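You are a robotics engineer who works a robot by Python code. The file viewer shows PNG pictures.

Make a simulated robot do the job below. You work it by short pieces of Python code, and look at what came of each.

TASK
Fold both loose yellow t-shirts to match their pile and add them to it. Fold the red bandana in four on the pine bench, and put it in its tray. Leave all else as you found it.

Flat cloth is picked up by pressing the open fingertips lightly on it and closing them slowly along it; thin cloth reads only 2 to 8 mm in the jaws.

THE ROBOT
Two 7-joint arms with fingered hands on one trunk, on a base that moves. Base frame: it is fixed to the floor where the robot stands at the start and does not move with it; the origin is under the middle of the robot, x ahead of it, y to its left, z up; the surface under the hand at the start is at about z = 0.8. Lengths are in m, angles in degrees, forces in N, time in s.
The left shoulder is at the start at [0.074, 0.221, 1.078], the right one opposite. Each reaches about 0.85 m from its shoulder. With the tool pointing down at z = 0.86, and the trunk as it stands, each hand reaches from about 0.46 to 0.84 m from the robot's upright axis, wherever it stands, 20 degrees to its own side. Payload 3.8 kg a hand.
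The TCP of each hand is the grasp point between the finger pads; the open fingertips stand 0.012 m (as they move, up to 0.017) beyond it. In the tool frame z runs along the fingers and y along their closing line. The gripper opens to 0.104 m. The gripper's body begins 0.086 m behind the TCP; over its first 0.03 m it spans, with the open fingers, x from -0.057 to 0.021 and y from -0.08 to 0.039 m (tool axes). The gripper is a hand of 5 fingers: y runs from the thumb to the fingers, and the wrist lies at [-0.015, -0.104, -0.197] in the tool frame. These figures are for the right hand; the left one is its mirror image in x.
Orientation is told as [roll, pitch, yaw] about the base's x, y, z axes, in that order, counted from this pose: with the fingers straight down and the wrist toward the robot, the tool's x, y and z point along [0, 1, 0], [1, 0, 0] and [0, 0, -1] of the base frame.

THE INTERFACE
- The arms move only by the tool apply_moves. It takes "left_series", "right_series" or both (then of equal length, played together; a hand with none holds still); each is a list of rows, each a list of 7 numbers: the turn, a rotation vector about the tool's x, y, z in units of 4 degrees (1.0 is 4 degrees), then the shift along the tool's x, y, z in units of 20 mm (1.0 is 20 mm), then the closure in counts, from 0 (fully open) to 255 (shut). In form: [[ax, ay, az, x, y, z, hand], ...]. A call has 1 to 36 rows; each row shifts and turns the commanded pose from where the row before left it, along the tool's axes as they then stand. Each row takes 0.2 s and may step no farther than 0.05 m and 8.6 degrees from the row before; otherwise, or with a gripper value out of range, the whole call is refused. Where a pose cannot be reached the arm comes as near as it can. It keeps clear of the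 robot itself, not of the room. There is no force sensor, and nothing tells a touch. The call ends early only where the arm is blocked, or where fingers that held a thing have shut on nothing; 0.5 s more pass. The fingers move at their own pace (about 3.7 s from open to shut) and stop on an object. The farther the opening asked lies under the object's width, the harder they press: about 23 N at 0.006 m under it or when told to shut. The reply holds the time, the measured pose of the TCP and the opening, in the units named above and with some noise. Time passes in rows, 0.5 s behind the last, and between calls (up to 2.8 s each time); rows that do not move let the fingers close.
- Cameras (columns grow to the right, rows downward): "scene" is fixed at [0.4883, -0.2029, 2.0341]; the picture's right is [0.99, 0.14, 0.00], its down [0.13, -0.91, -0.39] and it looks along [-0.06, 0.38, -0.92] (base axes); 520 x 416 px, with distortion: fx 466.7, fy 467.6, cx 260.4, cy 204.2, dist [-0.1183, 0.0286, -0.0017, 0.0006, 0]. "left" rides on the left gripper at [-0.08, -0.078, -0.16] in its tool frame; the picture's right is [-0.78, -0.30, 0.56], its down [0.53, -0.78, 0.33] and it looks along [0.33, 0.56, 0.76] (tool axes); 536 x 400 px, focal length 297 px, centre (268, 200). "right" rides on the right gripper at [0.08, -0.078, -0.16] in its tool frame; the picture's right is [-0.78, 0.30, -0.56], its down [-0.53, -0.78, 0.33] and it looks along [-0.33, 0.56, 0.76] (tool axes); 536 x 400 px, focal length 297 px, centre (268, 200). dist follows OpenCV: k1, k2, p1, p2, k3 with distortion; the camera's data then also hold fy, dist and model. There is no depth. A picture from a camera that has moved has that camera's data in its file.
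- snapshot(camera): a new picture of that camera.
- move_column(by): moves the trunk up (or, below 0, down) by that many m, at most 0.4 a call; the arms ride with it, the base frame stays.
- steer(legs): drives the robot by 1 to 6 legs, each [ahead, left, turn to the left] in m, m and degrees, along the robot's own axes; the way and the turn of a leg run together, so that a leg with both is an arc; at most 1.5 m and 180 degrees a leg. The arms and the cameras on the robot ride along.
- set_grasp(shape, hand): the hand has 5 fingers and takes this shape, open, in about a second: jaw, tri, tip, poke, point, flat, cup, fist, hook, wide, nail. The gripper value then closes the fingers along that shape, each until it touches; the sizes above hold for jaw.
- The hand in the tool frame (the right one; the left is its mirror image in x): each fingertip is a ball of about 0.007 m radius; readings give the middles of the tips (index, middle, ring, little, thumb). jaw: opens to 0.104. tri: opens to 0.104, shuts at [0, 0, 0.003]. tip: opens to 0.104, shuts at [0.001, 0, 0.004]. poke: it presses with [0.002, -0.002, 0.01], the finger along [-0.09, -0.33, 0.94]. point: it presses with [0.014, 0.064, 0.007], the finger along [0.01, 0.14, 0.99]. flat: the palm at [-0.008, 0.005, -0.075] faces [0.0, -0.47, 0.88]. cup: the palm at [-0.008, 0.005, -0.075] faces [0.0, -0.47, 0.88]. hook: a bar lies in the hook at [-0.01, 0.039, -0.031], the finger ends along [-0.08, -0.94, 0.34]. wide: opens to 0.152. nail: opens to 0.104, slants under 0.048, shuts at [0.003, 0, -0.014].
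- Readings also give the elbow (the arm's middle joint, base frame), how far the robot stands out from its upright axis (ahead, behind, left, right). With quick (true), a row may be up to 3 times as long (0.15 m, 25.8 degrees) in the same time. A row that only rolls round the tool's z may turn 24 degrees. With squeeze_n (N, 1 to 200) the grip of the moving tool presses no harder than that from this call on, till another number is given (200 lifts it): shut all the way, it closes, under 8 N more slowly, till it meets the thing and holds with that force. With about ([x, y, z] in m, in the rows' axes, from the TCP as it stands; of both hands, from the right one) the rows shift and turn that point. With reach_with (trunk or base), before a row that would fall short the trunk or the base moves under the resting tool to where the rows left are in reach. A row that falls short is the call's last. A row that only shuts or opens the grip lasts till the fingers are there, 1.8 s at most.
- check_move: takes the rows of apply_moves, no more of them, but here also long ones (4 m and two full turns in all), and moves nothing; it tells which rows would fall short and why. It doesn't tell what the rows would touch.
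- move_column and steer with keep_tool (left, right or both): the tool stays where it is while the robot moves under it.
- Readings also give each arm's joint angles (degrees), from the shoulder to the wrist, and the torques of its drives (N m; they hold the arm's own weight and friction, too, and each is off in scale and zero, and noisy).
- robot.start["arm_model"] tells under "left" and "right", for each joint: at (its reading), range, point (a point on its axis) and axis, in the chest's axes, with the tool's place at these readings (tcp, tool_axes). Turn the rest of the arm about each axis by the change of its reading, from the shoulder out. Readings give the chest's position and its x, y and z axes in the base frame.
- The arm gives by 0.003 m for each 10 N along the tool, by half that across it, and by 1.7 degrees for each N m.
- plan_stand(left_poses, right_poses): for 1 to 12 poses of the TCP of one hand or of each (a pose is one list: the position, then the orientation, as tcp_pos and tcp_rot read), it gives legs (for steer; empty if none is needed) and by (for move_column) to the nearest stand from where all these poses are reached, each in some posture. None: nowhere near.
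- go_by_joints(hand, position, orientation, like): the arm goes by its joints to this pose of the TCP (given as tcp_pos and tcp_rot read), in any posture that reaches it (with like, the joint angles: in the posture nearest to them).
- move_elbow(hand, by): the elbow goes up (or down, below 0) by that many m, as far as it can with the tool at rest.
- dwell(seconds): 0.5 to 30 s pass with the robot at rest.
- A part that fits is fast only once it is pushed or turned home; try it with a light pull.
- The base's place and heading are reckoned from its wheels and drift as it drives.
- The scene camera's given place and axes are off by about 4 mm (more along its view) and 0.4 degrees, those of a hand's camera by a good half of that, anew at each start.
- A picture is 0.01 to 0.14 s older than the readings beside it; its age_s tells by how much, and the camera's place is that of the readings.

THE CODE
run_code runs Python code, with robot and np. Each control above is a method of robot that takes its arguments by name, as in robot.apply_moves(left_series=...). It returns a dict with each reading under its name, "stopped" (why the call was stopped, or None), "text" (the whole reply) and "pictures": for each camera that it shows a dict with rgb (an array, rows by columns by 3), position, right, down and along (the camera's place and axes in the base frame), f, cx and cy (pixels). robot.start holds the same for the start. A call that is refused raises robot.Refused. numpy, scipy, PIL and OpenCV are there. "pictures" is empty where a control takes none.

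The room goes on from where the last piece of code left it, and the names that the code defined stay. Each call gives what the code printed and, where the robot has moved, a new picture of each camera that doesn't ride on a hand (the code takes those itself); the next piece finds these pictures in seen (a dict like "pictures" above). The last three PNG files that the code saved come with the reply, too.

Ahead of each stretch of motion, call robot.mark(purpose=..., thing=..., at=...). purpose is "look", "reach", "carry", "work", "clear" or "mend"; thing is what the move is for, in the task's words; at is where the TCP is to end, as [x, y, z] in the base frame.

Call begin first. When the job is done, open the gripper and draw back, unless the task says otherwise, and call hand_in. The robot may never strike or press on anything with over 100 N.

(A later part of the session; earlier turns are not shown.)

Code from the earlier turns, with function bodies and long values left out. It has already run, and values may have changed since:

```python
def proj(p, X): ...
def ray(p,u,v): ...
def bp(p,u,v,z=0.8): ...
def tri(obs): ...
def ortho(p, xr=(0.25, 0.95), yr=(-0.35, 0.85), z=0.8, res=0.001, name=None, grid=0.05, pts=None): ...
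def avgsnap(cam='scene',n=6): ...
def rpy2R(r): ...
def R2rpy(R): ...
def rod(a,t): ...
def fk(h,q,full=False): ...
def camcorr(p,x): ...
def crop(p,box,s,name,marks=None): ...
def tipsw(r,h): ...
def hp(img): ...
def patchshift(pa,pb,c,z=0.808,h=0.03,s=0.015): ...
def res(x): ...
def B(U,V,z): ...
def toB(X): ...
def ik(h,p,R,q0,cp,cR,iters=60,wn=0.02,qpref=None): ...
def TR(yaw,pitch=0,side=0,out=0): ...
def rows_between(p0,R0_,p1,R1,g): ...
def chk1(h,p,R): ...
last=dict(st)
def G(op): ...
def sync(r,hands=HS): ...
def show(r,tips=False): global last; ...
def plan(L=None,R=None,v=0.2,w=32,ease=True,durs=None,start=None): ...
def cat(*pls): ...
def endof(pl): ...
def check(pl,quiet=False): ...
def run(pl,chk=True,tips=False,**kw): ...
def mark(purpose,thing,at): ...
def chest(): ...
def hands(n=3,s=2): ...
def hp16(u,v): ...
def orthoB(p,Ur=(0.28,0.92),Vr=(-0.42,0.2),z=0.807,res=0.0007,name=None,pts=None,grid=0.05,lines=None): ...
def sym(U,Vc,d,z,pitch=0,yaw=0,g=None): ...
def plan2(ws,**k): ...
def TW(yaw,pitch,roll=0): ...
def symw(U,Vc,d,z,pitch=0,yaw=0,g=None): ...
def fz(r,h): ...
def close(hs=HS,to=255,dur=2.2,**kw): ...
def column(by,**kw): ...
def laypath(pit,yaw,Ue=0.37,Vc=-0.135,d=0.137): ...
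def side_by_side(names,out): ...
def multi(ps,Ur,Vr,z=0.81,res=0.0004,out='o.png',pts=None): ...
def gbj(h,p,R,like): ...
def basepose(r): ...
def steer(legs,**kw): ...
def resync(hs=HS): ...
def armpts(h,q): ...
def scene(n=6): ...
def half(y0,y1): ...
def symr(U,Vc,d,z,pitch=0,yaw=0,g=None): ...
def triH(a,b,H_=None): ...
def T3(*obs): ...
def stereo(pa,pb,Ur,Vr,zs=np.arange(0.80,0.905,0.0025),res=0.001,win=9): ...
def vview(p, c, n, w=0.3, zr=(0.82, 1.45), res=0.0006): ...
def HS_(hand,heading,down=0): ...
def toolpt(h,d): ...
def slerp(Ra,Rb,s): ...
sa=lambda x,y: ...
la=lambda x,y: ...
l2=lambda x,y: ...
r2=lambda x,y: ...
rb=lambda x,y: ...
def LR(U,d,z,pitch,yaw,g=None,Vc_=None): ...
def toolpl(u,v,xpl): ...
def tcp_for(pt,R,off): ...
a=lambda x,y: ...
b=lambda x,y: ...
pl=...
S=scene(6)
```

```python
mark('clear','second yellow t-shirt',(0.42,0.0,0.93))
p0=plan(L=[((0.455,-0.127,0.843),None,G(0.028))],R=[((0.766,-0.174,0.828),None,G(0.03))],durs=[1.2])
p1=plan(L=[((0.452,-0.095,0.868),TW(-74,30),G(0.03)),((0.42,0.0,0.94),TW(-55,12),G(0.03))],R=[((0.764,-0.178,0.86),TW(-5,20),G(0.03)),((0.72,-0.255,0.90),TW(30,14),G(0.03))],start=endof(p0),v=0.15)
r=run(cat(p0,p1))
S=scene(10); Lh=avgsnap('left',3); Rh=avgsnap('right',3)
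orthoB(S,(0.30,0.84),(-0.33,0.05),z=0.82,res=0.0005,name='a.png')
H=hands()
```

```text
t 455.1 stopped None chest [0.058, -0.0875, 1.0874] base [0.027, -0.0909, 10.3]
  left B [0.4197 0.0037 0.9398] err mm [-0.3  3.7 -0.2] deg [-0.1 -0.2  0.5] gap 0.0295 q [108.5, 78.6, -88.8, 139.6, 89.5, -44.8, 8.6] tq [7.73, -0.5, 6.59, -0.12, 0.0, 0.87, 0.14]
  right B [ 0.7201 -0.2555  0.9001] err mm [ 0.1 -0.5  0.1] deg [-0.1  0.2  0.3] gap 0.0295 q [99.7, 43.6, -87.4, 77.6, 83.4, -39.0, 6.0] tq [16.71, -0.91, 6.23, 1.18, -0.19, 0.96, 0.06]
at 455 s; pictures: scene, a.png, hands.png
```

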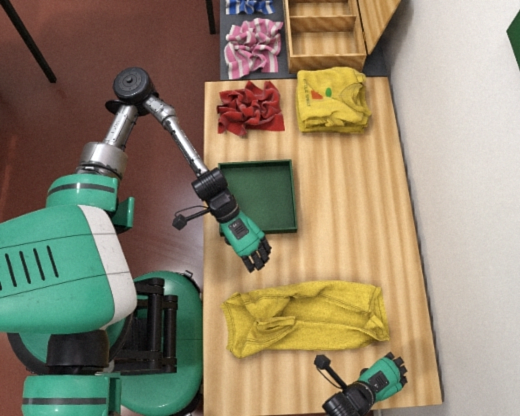

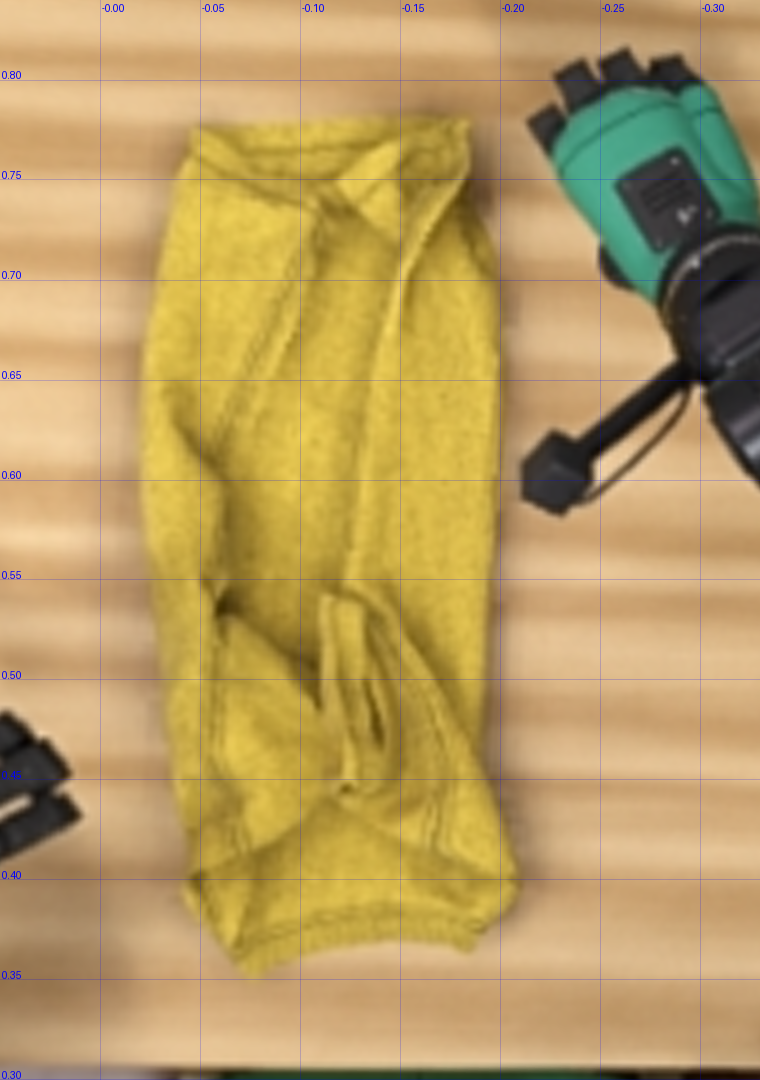

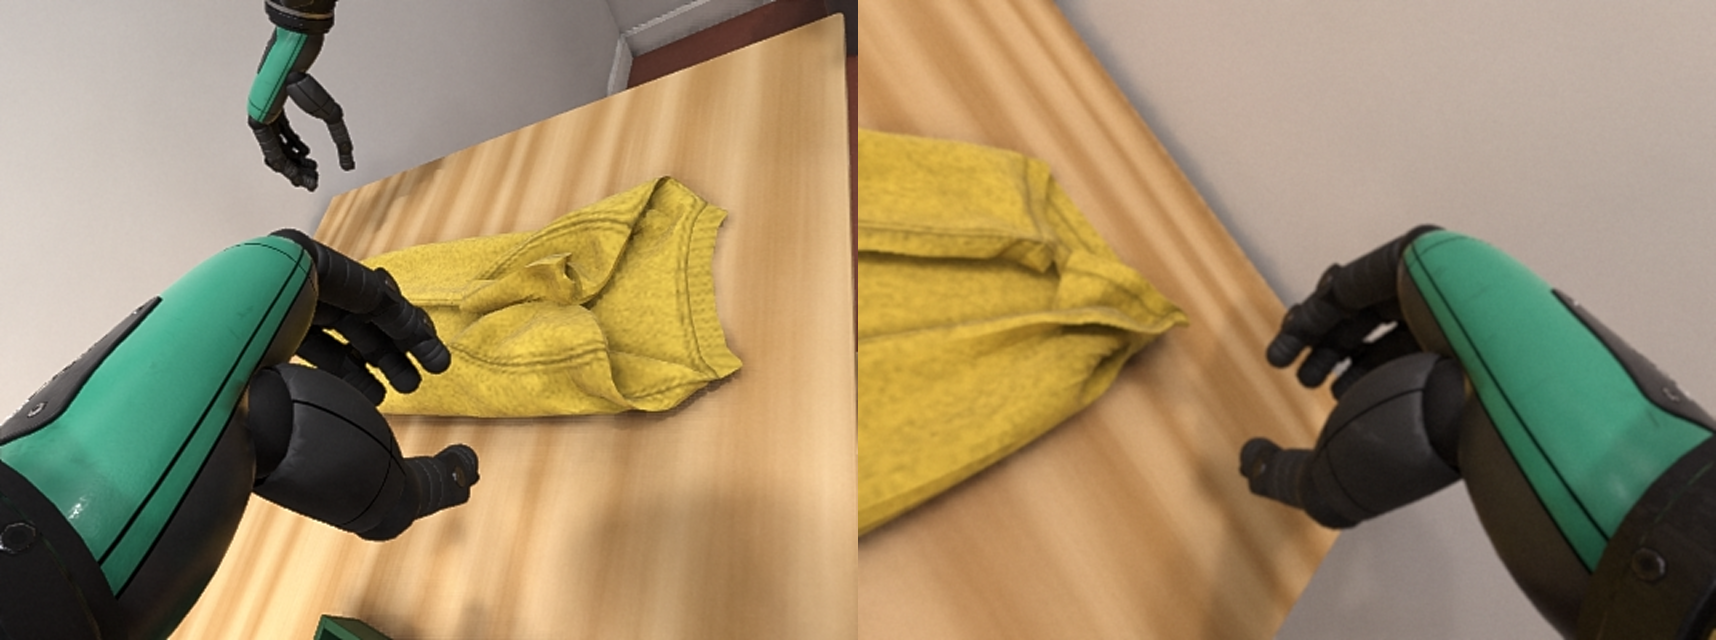

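```python
crop(Rh,(60,130,260,290),6,'a.png')
crop(S,(355,305,400,355),20,'b.png')
```

```text
at 455 s; pictures: a.png, b.png
```

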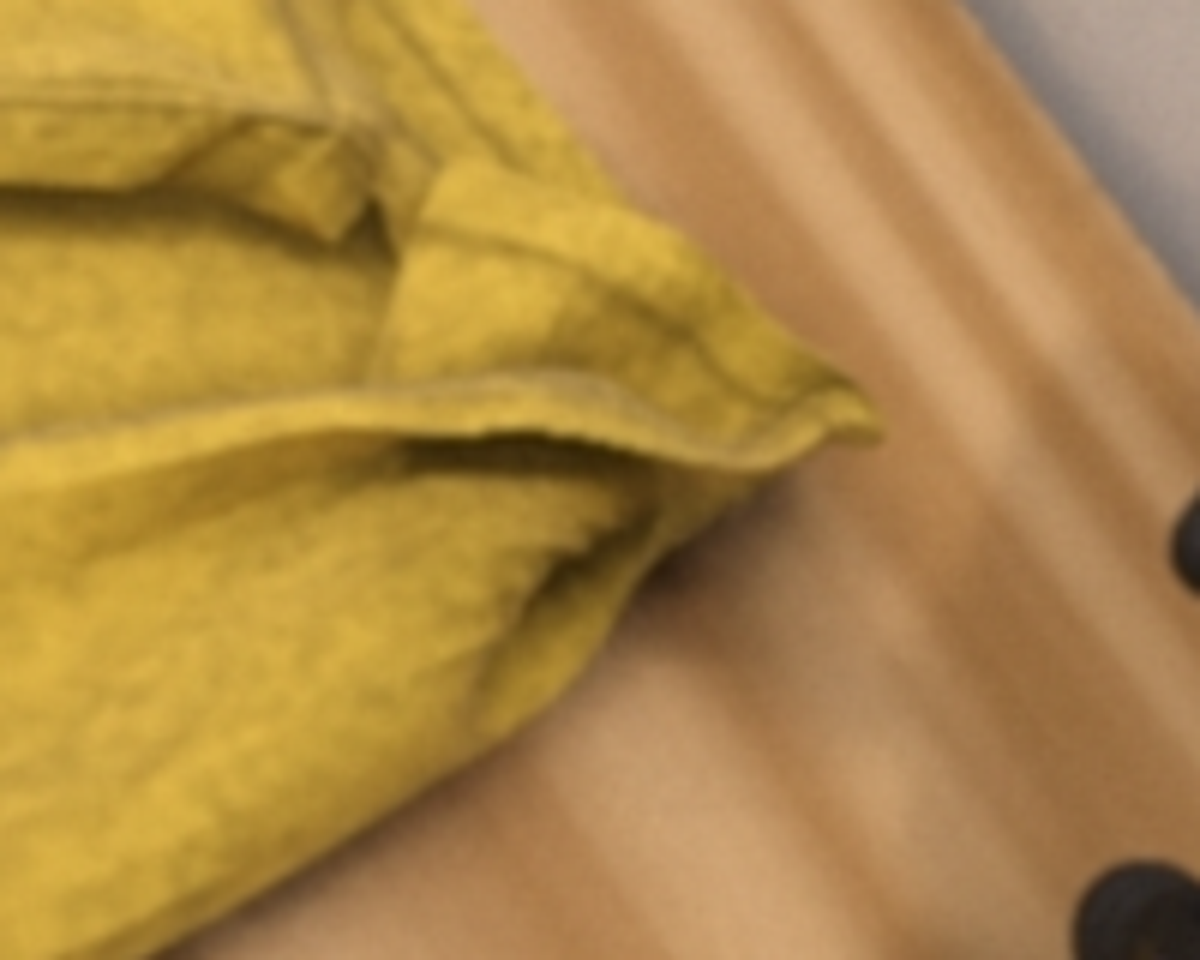

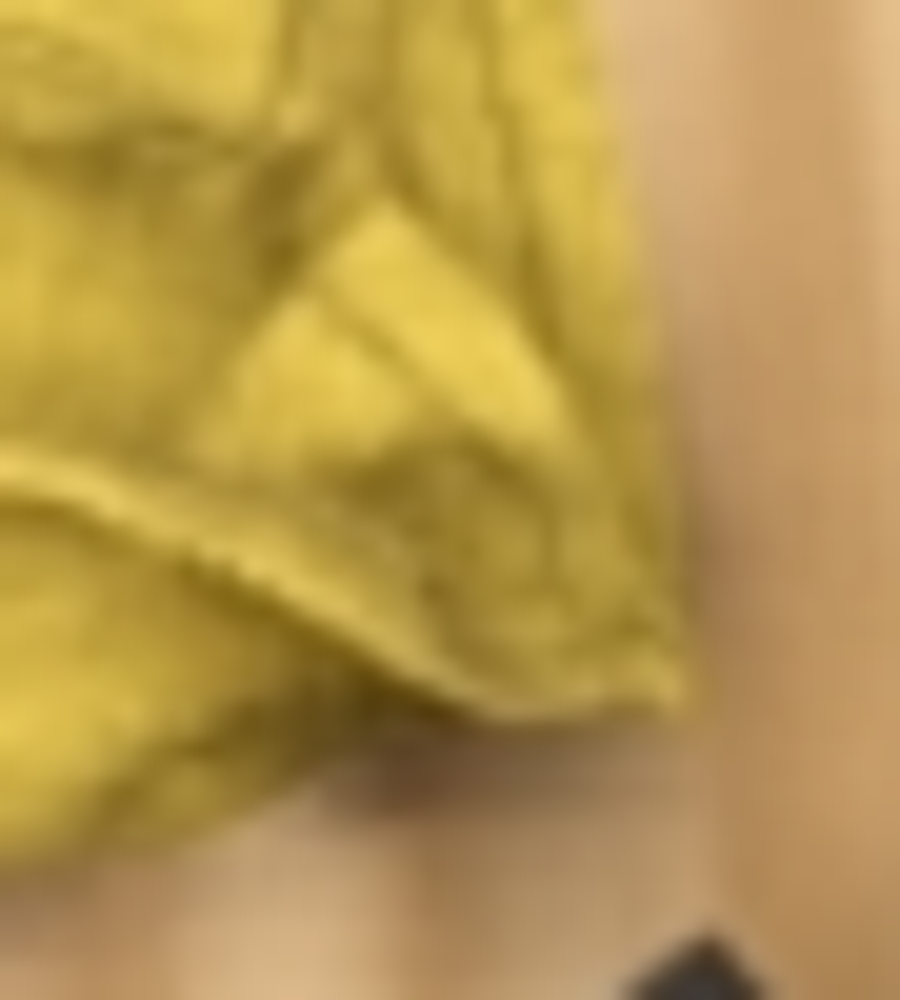

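```python
a=lambda x,y:(Rh,60+x/6-0.5,130+y/6-0.5)
b=lambda x,y:(S,355+x/20-0.5,305+y/20-0.5)
for n,p,q in [('tip',(882,432),(685,700)),('bend',(740,470),(490,718)),('inner pleat',(450,165),(385,205)),('stitch',(420,225),(312,285)),('roll',(490,735),(110,850)),('seam',(540,430),(220,560))]:
    print(n,T3(a(*p),b(*q)))
```

```text
tip (array([ 0.778, -0.185,  0.827]), [(np.float64(-1.4), np.float64(-1.3)), (np.float64(0.3), np.float64(0.7))])
bend (array([ 0.752, -0.183,  0.825]), [(np.float64(0.7), np.float64(0.5)), (np.float64(-0.1), np.float64(-0.3))])
inner pleat (array([ 0.748, -0.116,  0.816]), [(np.float64(0.3), np.float64(0.1)), (np.float64(-0.0), np.float64(-0.1))])
stitch (array([ 0.737, -0.126,  0.818]), [(np.float64(0.7), np.float64(0.3)), (np.float64(-0.2), np.float64(-0.2))])
roll (array([ 0.705, -0.196,  0.808]), [(np.float64(-0.4), np.float64(-0.3)), (np.float64(0.1), np.float64(0.1))])
seam (array([ 0.719, -0.166,  0.836]), [(np.float64(-3.8), np.float64(-2.2)), (np.float64(0.8), np.float64(1.1))])
at 455 s; pictures: none, as the robot has not moved
```

```python
Rw=TW(15,18); th=(0,-0.032,0.003); g=G(0.05)
w0=(tcp_for((0.756,-0.215,0.84),Rw,th),Rw,g)
w1=(tcp_for((0.757,-0.207,0.821),Rw,th),Rw,g)
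w2=(tcp_for((0.757,-0.165,0.822),Rw,th),Rw,g)
w3=(tcp_for((0.757,-0.118,0.825),Rw,th),Rw,g)
w4=(tcp_for((0.745,-0.112,0.865),Rw,th),Rw,g)
w5=((0.66,-0.2,0.93),TW(28,10),G(0.03))
print(np.round([w[0] for w in (w0,w1,w2,w3,w4)],3))
p0=plan(R=[w0,w1],durs=[1.2,0.5])
p1=plan(R=[w2,w3,w4],start=endof(p0),v=0.08)
pl=cat(p0,p1)
check(pl)
```

```text
[[ 0.785 -0.207  0.853]
 [ 0.786 -0.199  0.834]
 [ 0.786 -0.157  0.835]
 [ 0.786 -0.11   0.838]
 [ 0.774 -0.104  0.878]]
check 22 rows: every row is in reach
at 455 s; pictures: scene
```

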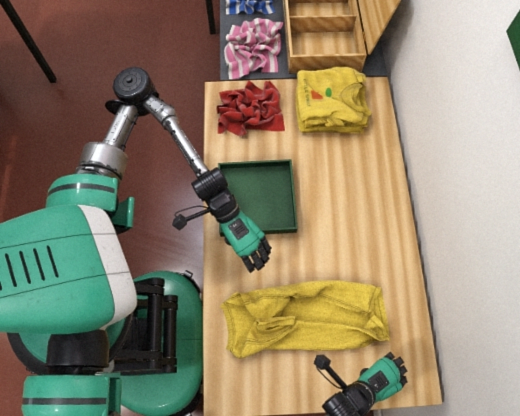

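```python
mark('mend','right hem corner of the second yellow t-shirt',(0.786,-0.11,0.838))
r=run(pl)
S=scene(10); Rh=avgsnap('right',3)
orthoB(S,(0.30,0.84),(-0.33,0.05),z=0.82,res=0.0005,name='a.png')
crop(Rh,(0,100,400,400),3,'b.png')
```

```text
t 459.9 stopped None chest [0.0581, -0.087, 1.0866] base [0.027, -0.0909, 10.3]
  left B [0.4195 0.0039 0.9395] err mm [-0.5  3.9 -0.5] deg [-0.1 -0.2  0.5] gap 0.0295 q [108.6, 78.6, -88.7, 139.6, 89.7, -44.8, 8.4] tq [8.08, -0.68, 6.55, -0.4, -0.05, 0.85, 0.19]
  right B [ 0.7731 -0.1052  0.8774] err mm [-0.4 -0.8 -0.3] deg [ 0.1 -0.2 -0. ] gap 0.0491 q [99.5, 15.1, -92.6, 59.5, 51.1, -40.7, 48.1] tq [18.2, -0.28, 4.84, 1.2, -0.47, 0.75, -0.03]
at 460 s; pictures: scene, a.png, b.png
```

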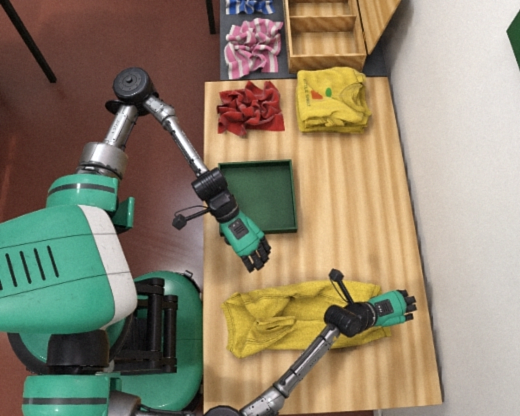

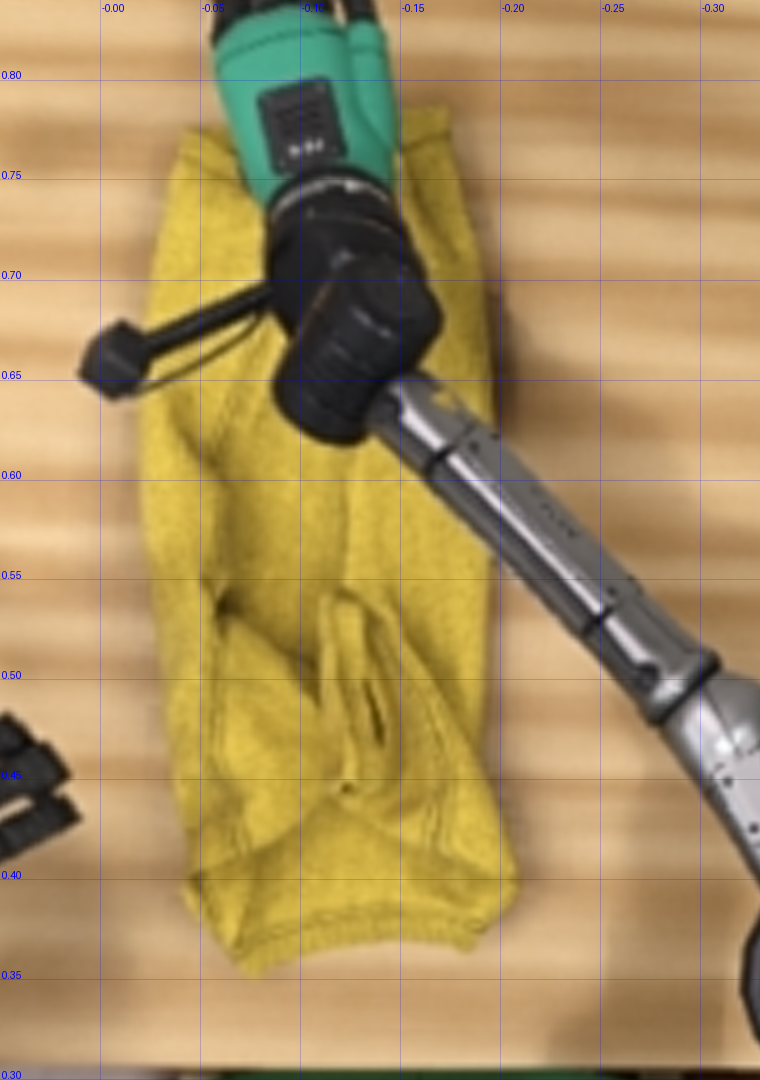

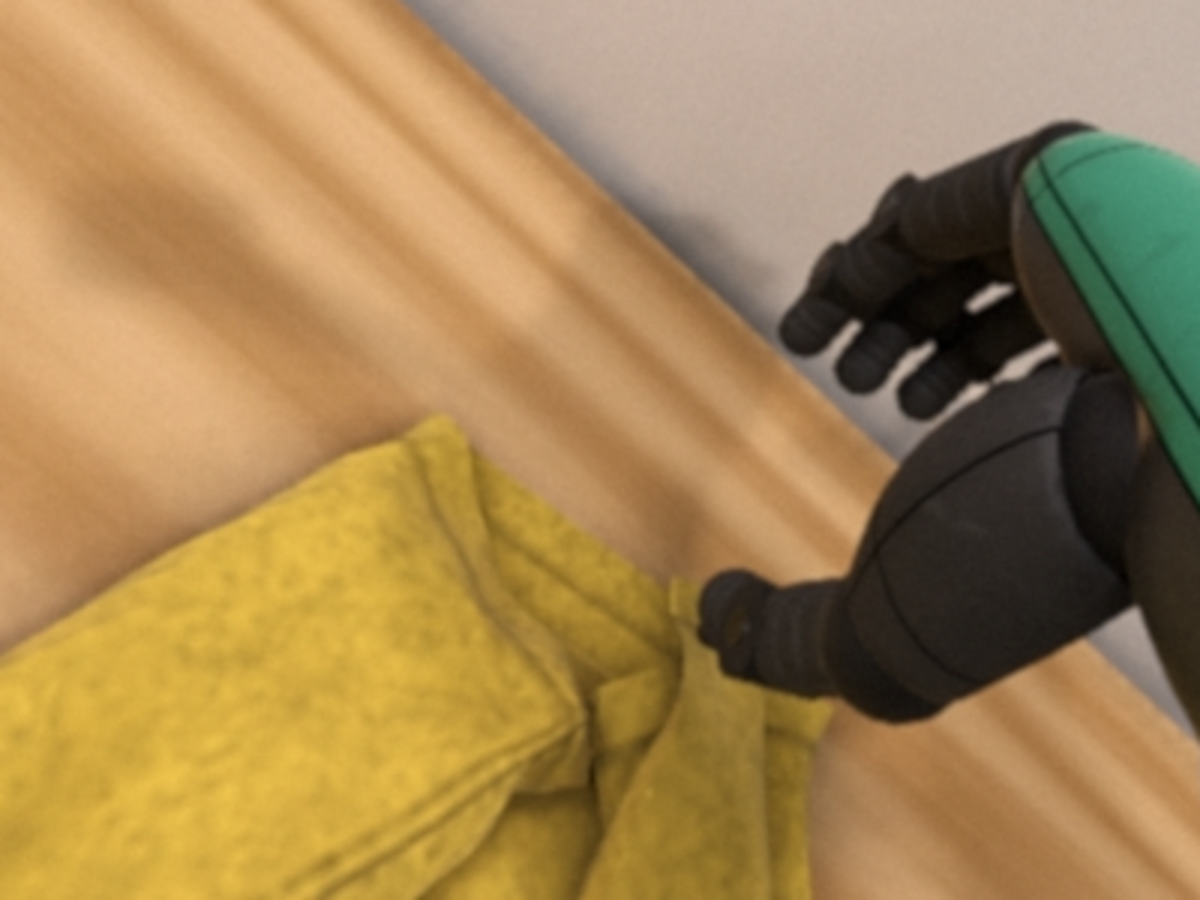

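```python
mark('reach','collar of the second yellow t-shirt',(0.375,-0.129,0.811))
r=column(0.08); resync()
pl=plan(L=[((0.39,-0.04,0.95),TW(-42,8),G(0.03)),((0.372,-0.074,0.87),TW(-35,4),G(0.03))],R=[((0.48,-0.19,0.94),TW(33,8),G(0.03)),((0.384,-0.186,0.87),TW(35,4),G(0.03))],v=0.22)
check(pl)
```

```text
t 461.6 stopped None chest [0.0295, -0.0922, 1.172] base [0.0269, -0.0909, 10.3]
  left B [0.4208 0.0034 1.0183] err mm [ 0.8  3.4 -1.7] deg [-0.2 -0.4  0.1] gap 0.0295 q [65.3, 71.0, -52.4, 133.7, 84.0, -53.0, 5.5] tq [9.54, 3.09, 6.91, 0.99, 0.04, 0.81, 0.21]
  right B [ 0.7737 -0.1053  0.9555] err mm [ 0.2 -0.9 -2.2] deg [0.3 0.1 0.1] gap 0.0491 q [75.8, 2.0, -49.4, 44.1, 29.5, -46.6, 20.9] tq [18.96, -1.73, 1.48, 6.74, -0.39, 0.97, 0.05]
[[0.9765, 0.1788, -0.1204], [-0.1801, 0.9836, -0.0002], [0.1184, 0.0219, 0.9927]] [-0.244, 0.213]
resync left [-0.6  3.2  0.1] vs measured [-1.5 -0.2  1.8]
resync right [-0.2 -0.5 -0.3] vs measured [-0.4  0.4  1.9]
check 13 rows: every row is in reach
at 462 s; pictures: scene
```

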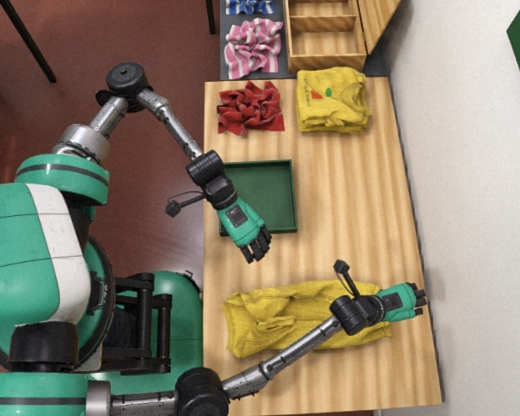

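```python
S=scene(8)
r=run(pl)
Lh=avgsnap('left',4); Rh=avgsnap('right',4)
multi([S,Lh,Rh],(0.31,0.46),(-0.23,-0.02),z=0.808,res=0.0004,out='a.png')
H=hands()
for h in ('left','right'): print(armpts(h,last[h+'_joint angles']))
```

```text
t 464.7 stopped None chest [0.0286, -0.0924, 1.172] base [0.027, -0.0909, 10.3]
  left B [ 0.3726 -0.0739  0.8692] err mm [ 0.6  0.1 -0.8] deg [-0.3 -0.1  0.2] gap 0.0295 q [52.6, 49.3, -72.0, 137.4, 28.1, -70.0, 49.7] tq [9.07, 1.93, 5.43, 3.63, -0.56, 0.53, 0.19]
  right B [ 0.384  -0.1857  0.8699] err mm [-0.   0.3 -0.1] deg [-0.1  0.  -0. ] gap 0.0315 q [30.5, 56.9, -46.9, 139.1, 35.1, -65.5, 32.9] tq [7.98, 2.62, 3.15, 5.2, -0.41, 0.84, -0.05]
[[0.052 0.125 1.167]
 [0.211 0.327 1.026]
 [0.284 0.007 1.058]]
[[ 0.049 -0.318  1.167]
 [ 0.137 -0.551  1.013]
 [ 0.295 -0.266  1.059]]
at 465 s; pictures: scene, a.png, hands.png
```

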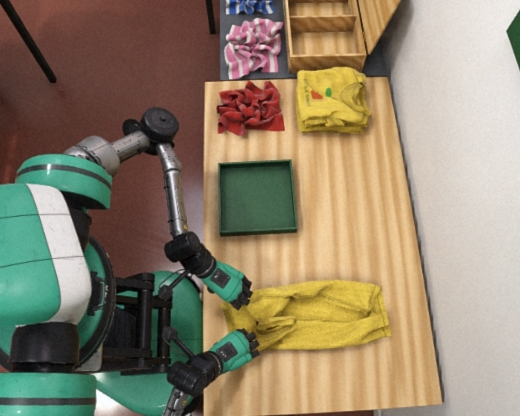

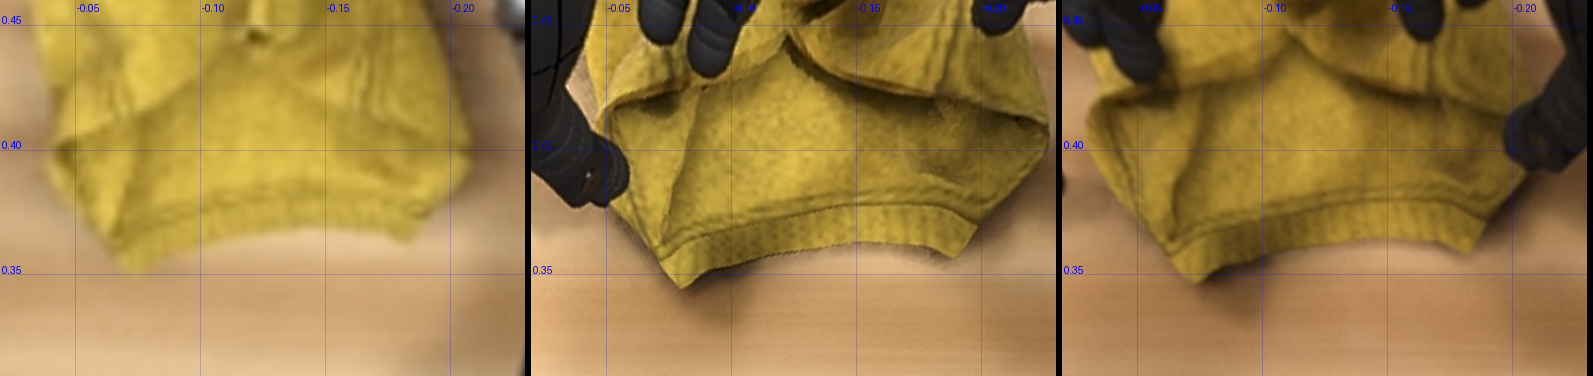

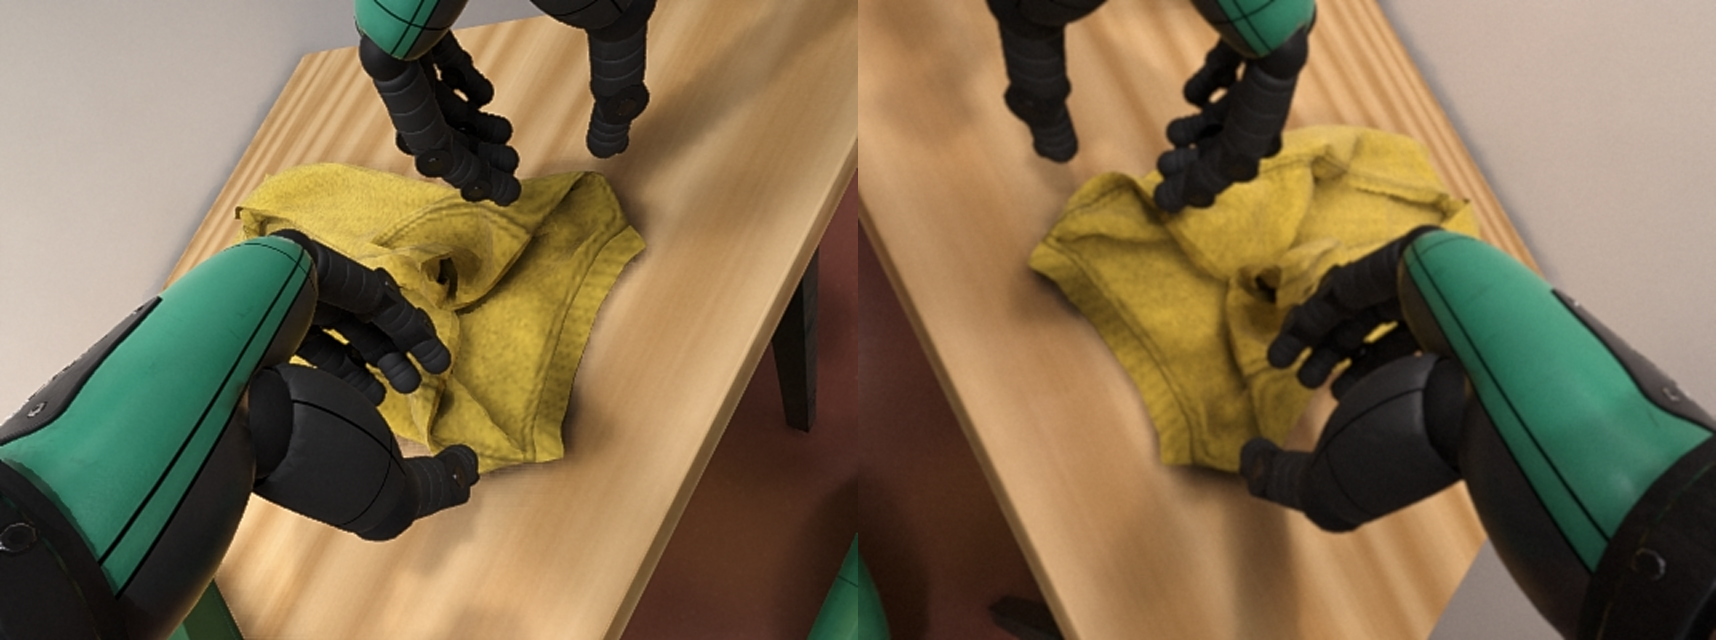

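```python
pl=plan(L=[((0.365,-0.077,0.828),TW(-36,3),None),((0.365,-0.077,0.8112),TW(-36,3),None)],R=[((0.379,-0.182,0.828),TW(36,3),None),((0.379,-0.182,0.8112),TW(36,3),None)],v=0.1)
r=run(pl)
r=close(dur=1.8)
H=hands()
```

```text
t 466.3 stopped None chest [0.0272, -0.0927, 1.1724] base [0.0269, -0.0909, 10.3]
  left B [ 0.3654 -0.077   0.815 ] err mm [0.4 0.  3.8] deg [-0.4 -0.1  0.4] gap 0.0301 q [47.2, 48.3, -75.9, 132.3, 20.9, -64.1, 49.0] tq [6.39, 3.07, 3.03, 2.82, -0.12, 0.14, 0.08]
  right B [ 0.3784 -0.182   0.8141] err mm [-0.6 -0.   2.9] deg [-0.  -0.   0.2] gap 0.0319 q [25.7, 54.8, -51.2, 133.7, 28.0, -59.7, 31.5] tq [6.1, 2.94, 1.17, 4.61, -0.09, 0.11, -0.03]
t 469.2 stopped None chest [0.028, -0.093, 1.1721] base [0.027, -0.091, 10.3]
  left B [ 0.3653 -0.0777  0.814 ] err mm [ 0.3 -0.7  2.8] deg [-0.7 -0.2  0.5] gap 0.0059 q [46.9, 48.4, -75.9, 132.4, 20.4, -63.7, 49.2] tq [7.38, 2.92, 3.67, 3.09, -0.08, -0.18, 0.09]
     tips [[-0.0057, 0.0111, 0.0044], [0.0112, 0.0085, 0.0013], [0.0281, 0.007, 0.0], [0.0437, 0.0082, -0.0118], [0.0003, -0.002, -0.0003]]
  right B [ 0.3791 -0.1815  0.8135] err mm [0.1 0.5 2.3] deg [-0.3 -0.   0.2] gap 0.0051 q [25.6, 54.8, -51.2, 133.7, 27.7, -59.4, 31.6] tq [5.68, 4.1, 1.27, 4.99, -0.02, 0.02, -0.04]
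     tips [[0.0072, 0.0104, 0.0034], [-0.0109, 0.0079, 0.0021], [-0.0282, 0.0057, -0.0002], [-0.0429, 0.0079, -0.0118], [0.0013, -0.0024, -0.0004]]
at 470 s; pictures: scene, hands.png
```

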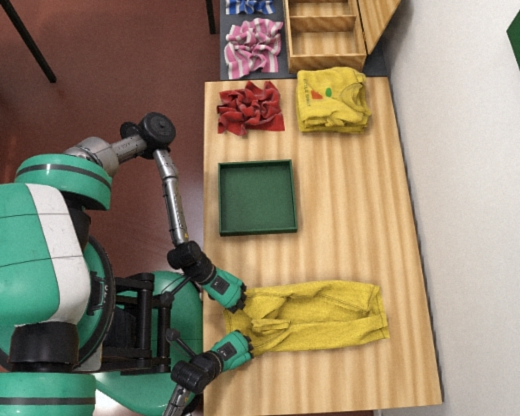

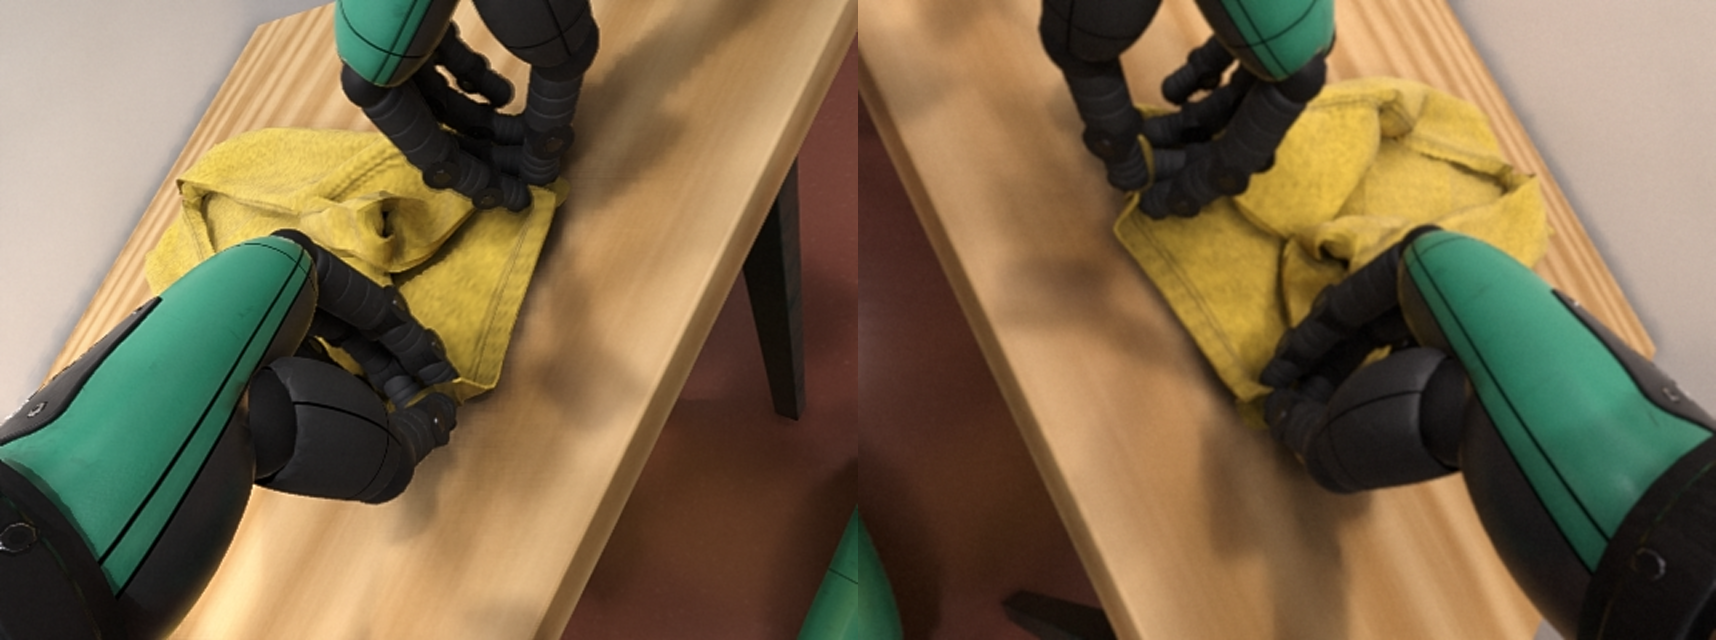

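```python
S=scene(8)
orthoB(S,(0.30,0.84),(-0.33,0.05),z=0.815,res=0.0006,name='a.png')
Vc=-0.112
mark('work','second yellow t-shirt, half fold',(0.755,Vc,0.845))
pl=plan(L=[((0.405,-0.072,0.885),TW(-36,8),None),((0.485,-0.064,0.955),TW(-35,10),None),((0.565,Vc+0.053,0.985),TW(-35,8),None)],R=[((0.415,-0.178,0.885),TW(36,8),None),((0.489,-0.17,0.955),TW(35,10),None),((0.565,Vc-0.053,0.985),TW(35,8),None)],v=0.15)
r=run(pl)
r=column(-0.08,keep_tool='both'); resync()
S=scene(6)
crop(S,(220,250,420,380),5,'b.png')
H=hands()
```

```text
t 472.6 stopped None chest [0.0286, -0.0927, 1.1715] base [0.0269, -0.0909, 10.3]
  left B [ 0.5654 -0.0592  0.9858] err mm [ 0.4 -0.2  0.8] deg [-0.4 -0.1  0.4] gap 0.0029 q [72.8, 39.2, -61.6, 105.0, 56.2, -64.8, 25.6] tq [13.78, 1.28, 7.75, 2.43, -0.44, 0.82, 0.21]
  right B [ 0.5649 -0.1652  0.9847] err mm [-0.1 -0.2 -0.3] deg [ 0.2 -0.1  0.1] gap 0.0026 q [59.1, 34.9, -43.9, 105.7, 51.6, -73.5, 15.3] tq [13.54, 1.12, 4.85, 5.01, -0.41, 0.99, 0.03]
t 474.7 stopped None chest [0.0566, -0.0875, 1.0896] base [0.0269, -0.0909, 10.3]
  left B [ 0.5644 -0.0592  0.9859] err mm [-0.6 -0.2  0.9] deg [-0.4  0.   0.5] gap 0.0029 q [84.9, 38.7, -55.2, 109.8, 62.2, -76.3, 27.8] tq [13.39, 0.95, 7.24, 1.15, -0.46, 0.8, 0.14]
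  right B [ 0.5641 -0.1647  0.9852] err mm [-0.9  0.3  0.2] deg [ 0.1 -0.2  0.1] gap 0.0026 q [72.8, 34.0, -39.6, 110.5, 56.9, -85.3, 19.5] tq [13.43, 0.8, 4.27, 3.27, -0.46, 0.99, -0.02]
[[0.9598, 0.1758, -0.2188], [-0.1801, 0.9836, 0.0], [0.2152, 0.0394, 0.9758]] [-0.164, 0.293]
resync left [-0.2  0.1  0.6] vs measured [ 0.4  0.3 -0.3]
resync right [-0.8 -0.1 -0.3] vs measured [ 0.1 -0.4 -0.5]
at 475 s; pictures: scene, a.png, b.png, hands.png
```

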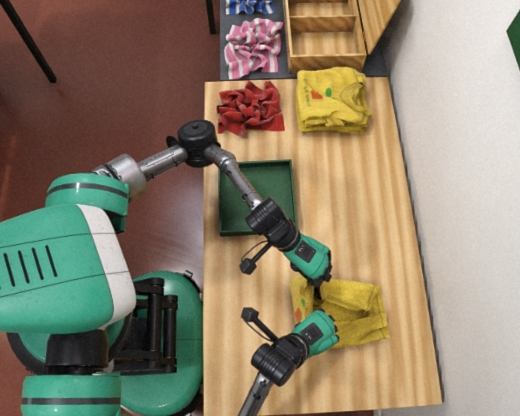

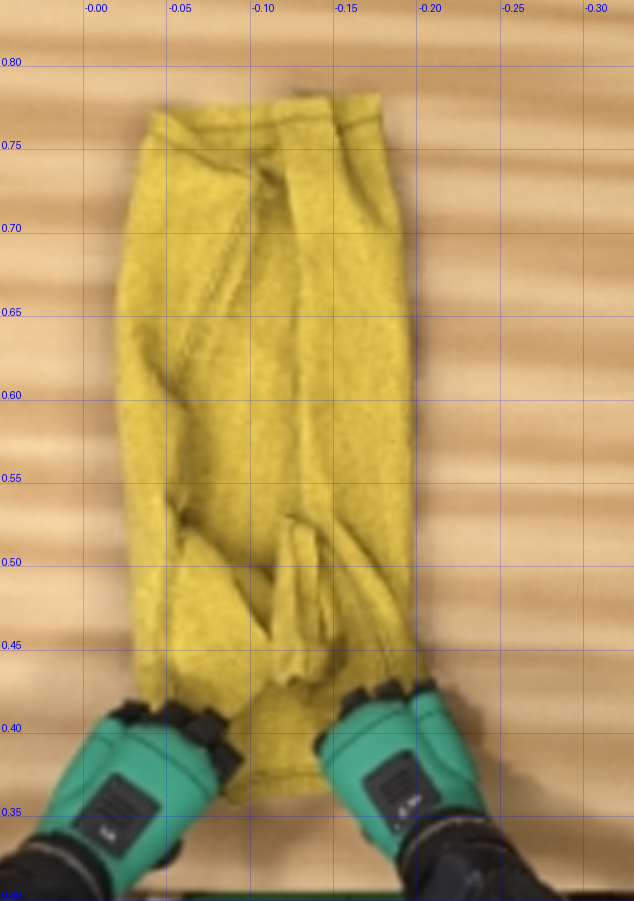

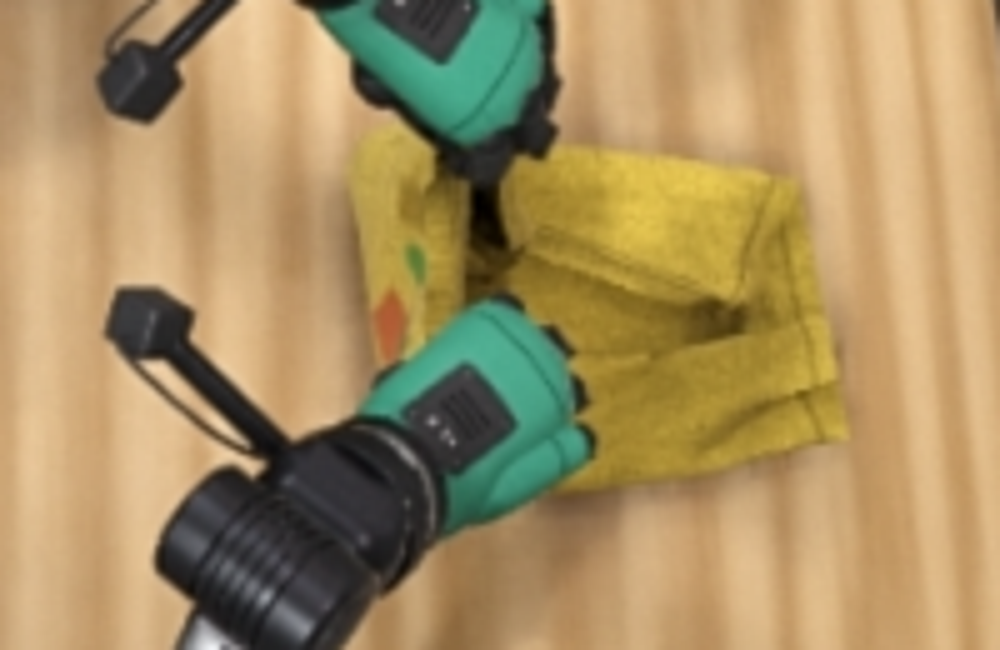

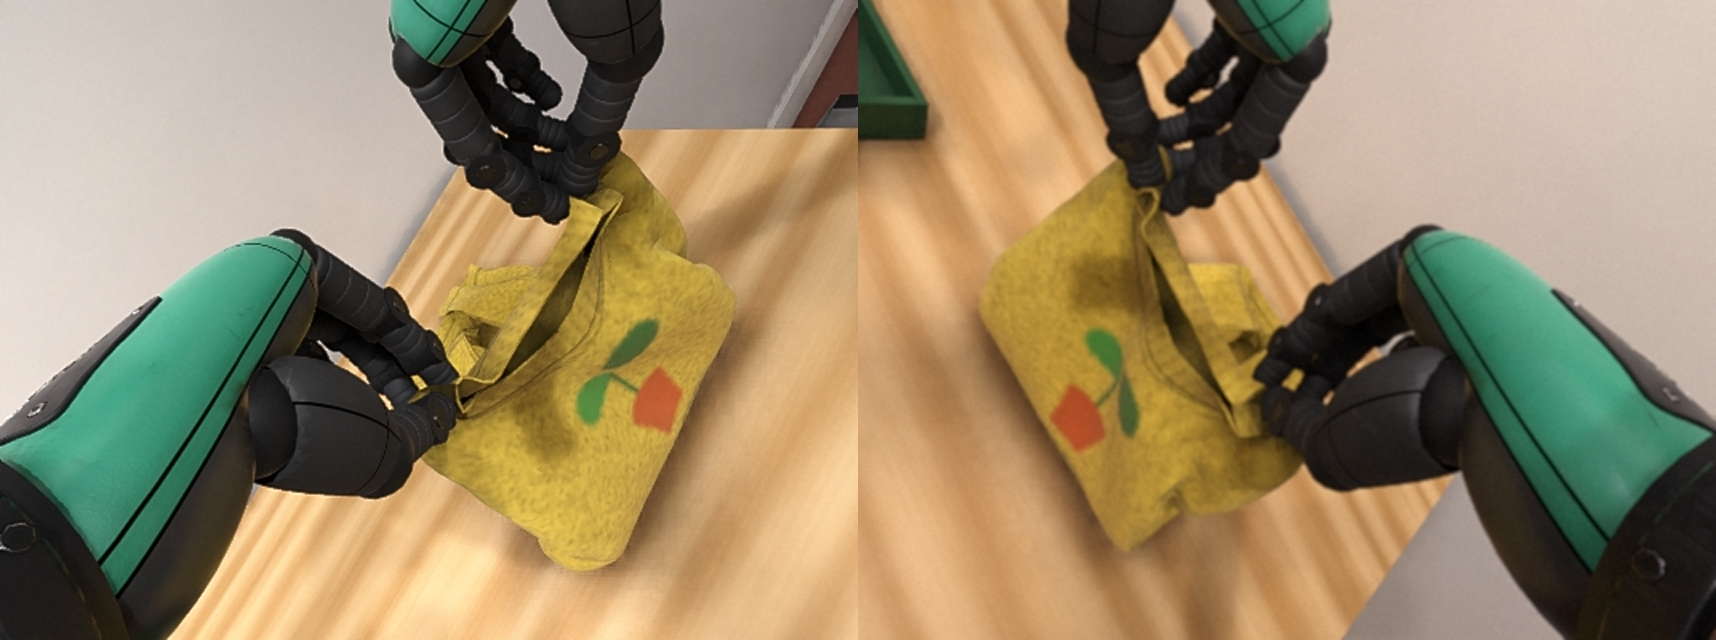

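```python
Vc=-0.110
ws=[LR(0.645,0.053,0.94,8,34),LR(0.72,0.053,0.882,10,32),LR(0.756,0.053,0.846,12,31)]
pl=plan(L=[w[0] for w in ws],R=[w[1] for w in ws],v=0.13)
r=run(pl)
S=scene(6); Lh=avgsnap('left',3); Rh=avgsnap('right',3)
orthoB(S,(0.48,0.86),(-0.30,0.08),z=0.83,res=0.0005,name='a.png')
H=hands()
```

```text
t 477.9 stopped None chest [0.0571, -0.0875, 1.0896] base [0.027, -0.0909, 10.3]
  left B [ 0.7556 -0.057   0.8451] err mm [-0.4  0.  -0.9] deg [0.3 0.1 0.2] gap 0.0029 q [80.8, 17.1, -58.8, 57.4, 57.6, -49.0, 2.0] tq [17.51, 0.48, 5.57, 4.08, -0.2, 0.92, 0.19]
  right B [ 0.7563 -0.1637  0.8464] err mm [ 0.3 -0.7  0.4] deg [ 0.2  0.2 -0. ] gap 0.0024 q [75.0, 14.8, -44.6, 57.5, 51.1, -54.1, -5.9] tq [17.39, -0.78, 2.71, 6.26, -0.15, 1.06, -0.01]
at 481 s; pictures: scene, a.png, hands.png
```

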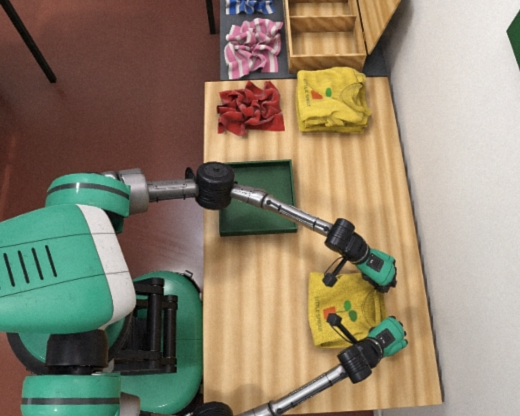

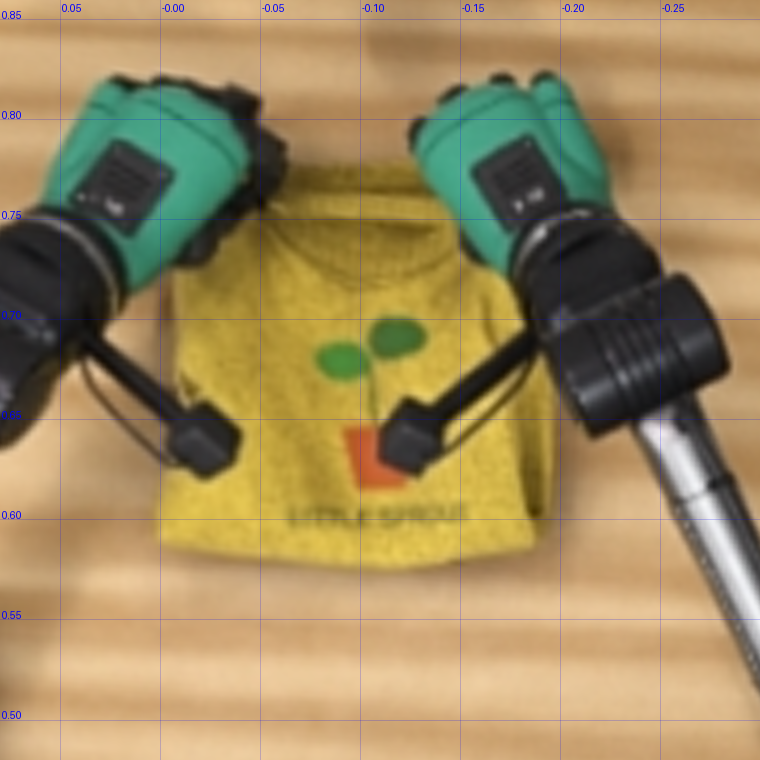

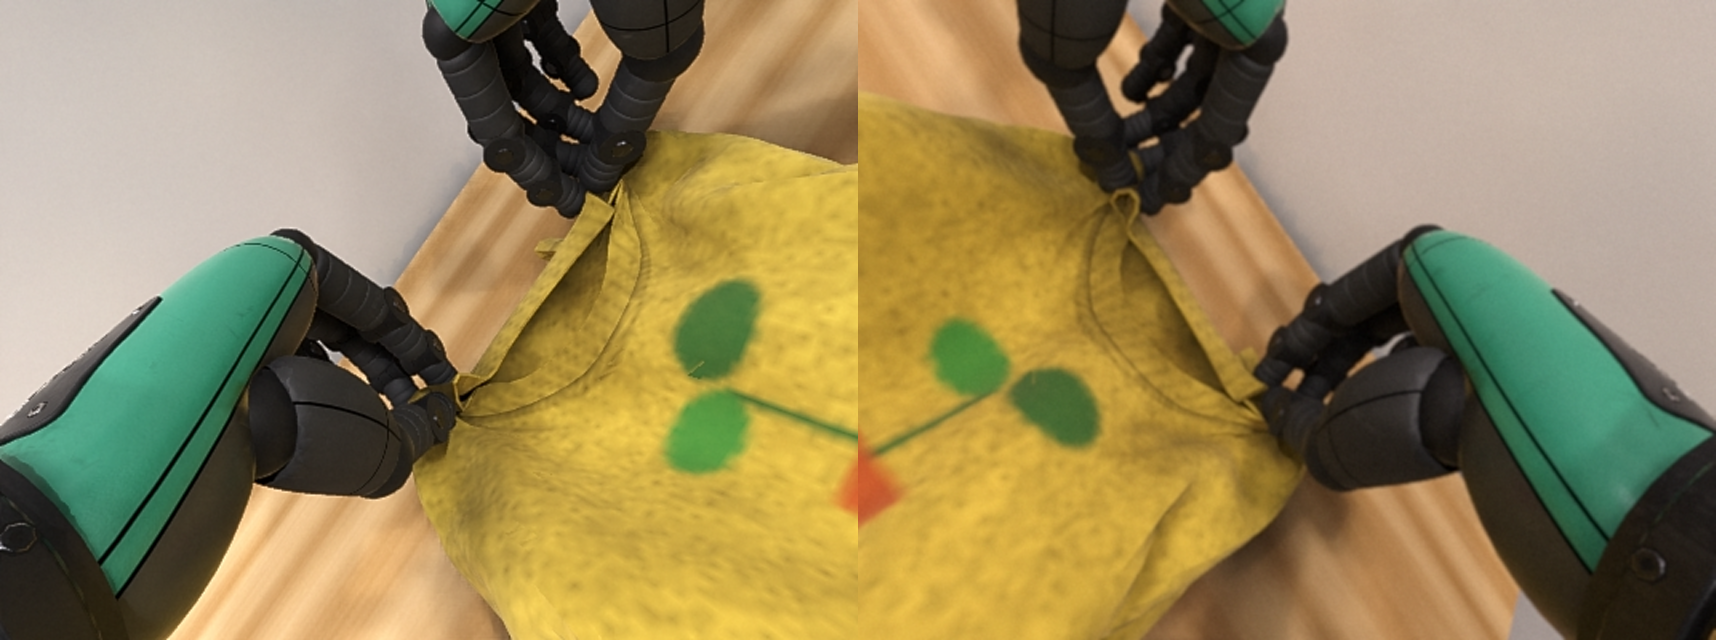

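```python
mark('clear','second yellow t-shirt',(0.58,Vc,0.90))
w=LR(0.759,0.053,0.835,11,31); p0=plan(L=[w[0]],R=[w[1]],durs=[0.5])
w=LR(0.761,0.056,0.835,11,31,G(0.028)); p1=plan(L=[w[0]],R=[w[1]],durs=[1.0],start=endof(p0))
ws=[LR(0.758,0.06,0.875,12,31,G(0.035)),LR(0.60,0.085,0.90,10,30,G(0.05),-0.10)]
p2=plan(L=[w[0] for w in ws],R=[w[1] for w in ws],v=0.16,start=endof(p1))
r=run(cat(p0,p1,p2))
S=scene(8); Lh=avgsnap('left',3); Rh=avgsnap('right',3)
orthoB(S,(0.48,0.86),(-0.30,0.08),z=0.83,res=0.0005,name='a.png')
H=hands()
```

```text
t 486.5 stopped None chest [0.0581, -0.0871, 1.0873] base [0.027, -0.0909, 10.3]
  left B [ 0.5996 -0.0147  0.8996] err mm [-0.4  0.3 -0.4] deg [ 0.1  0.  -0. ] gap 0.0491 q [74.7, 44.9, -57.0, 108.4, 54.0, -64.8, 27.4] tq [13.96, 0.98, 7.75, 2.12, -0.26, 0.67, 0.11]
  right B [ 0.5999 -0.1851  0.9001] err mm [-0.1 -0.1  0.1] deg [-0.1 -0.   0.1] gap 0.0493 q [62.5, 36.9, -41.3, 108.0, 48.1, -72.8, 18.9] tq [13.84, 0.68, 4.84, 4.59, -0.27, 0.84, -0.02]
at 486 s; pictures: scene, a.png, hands.png
```

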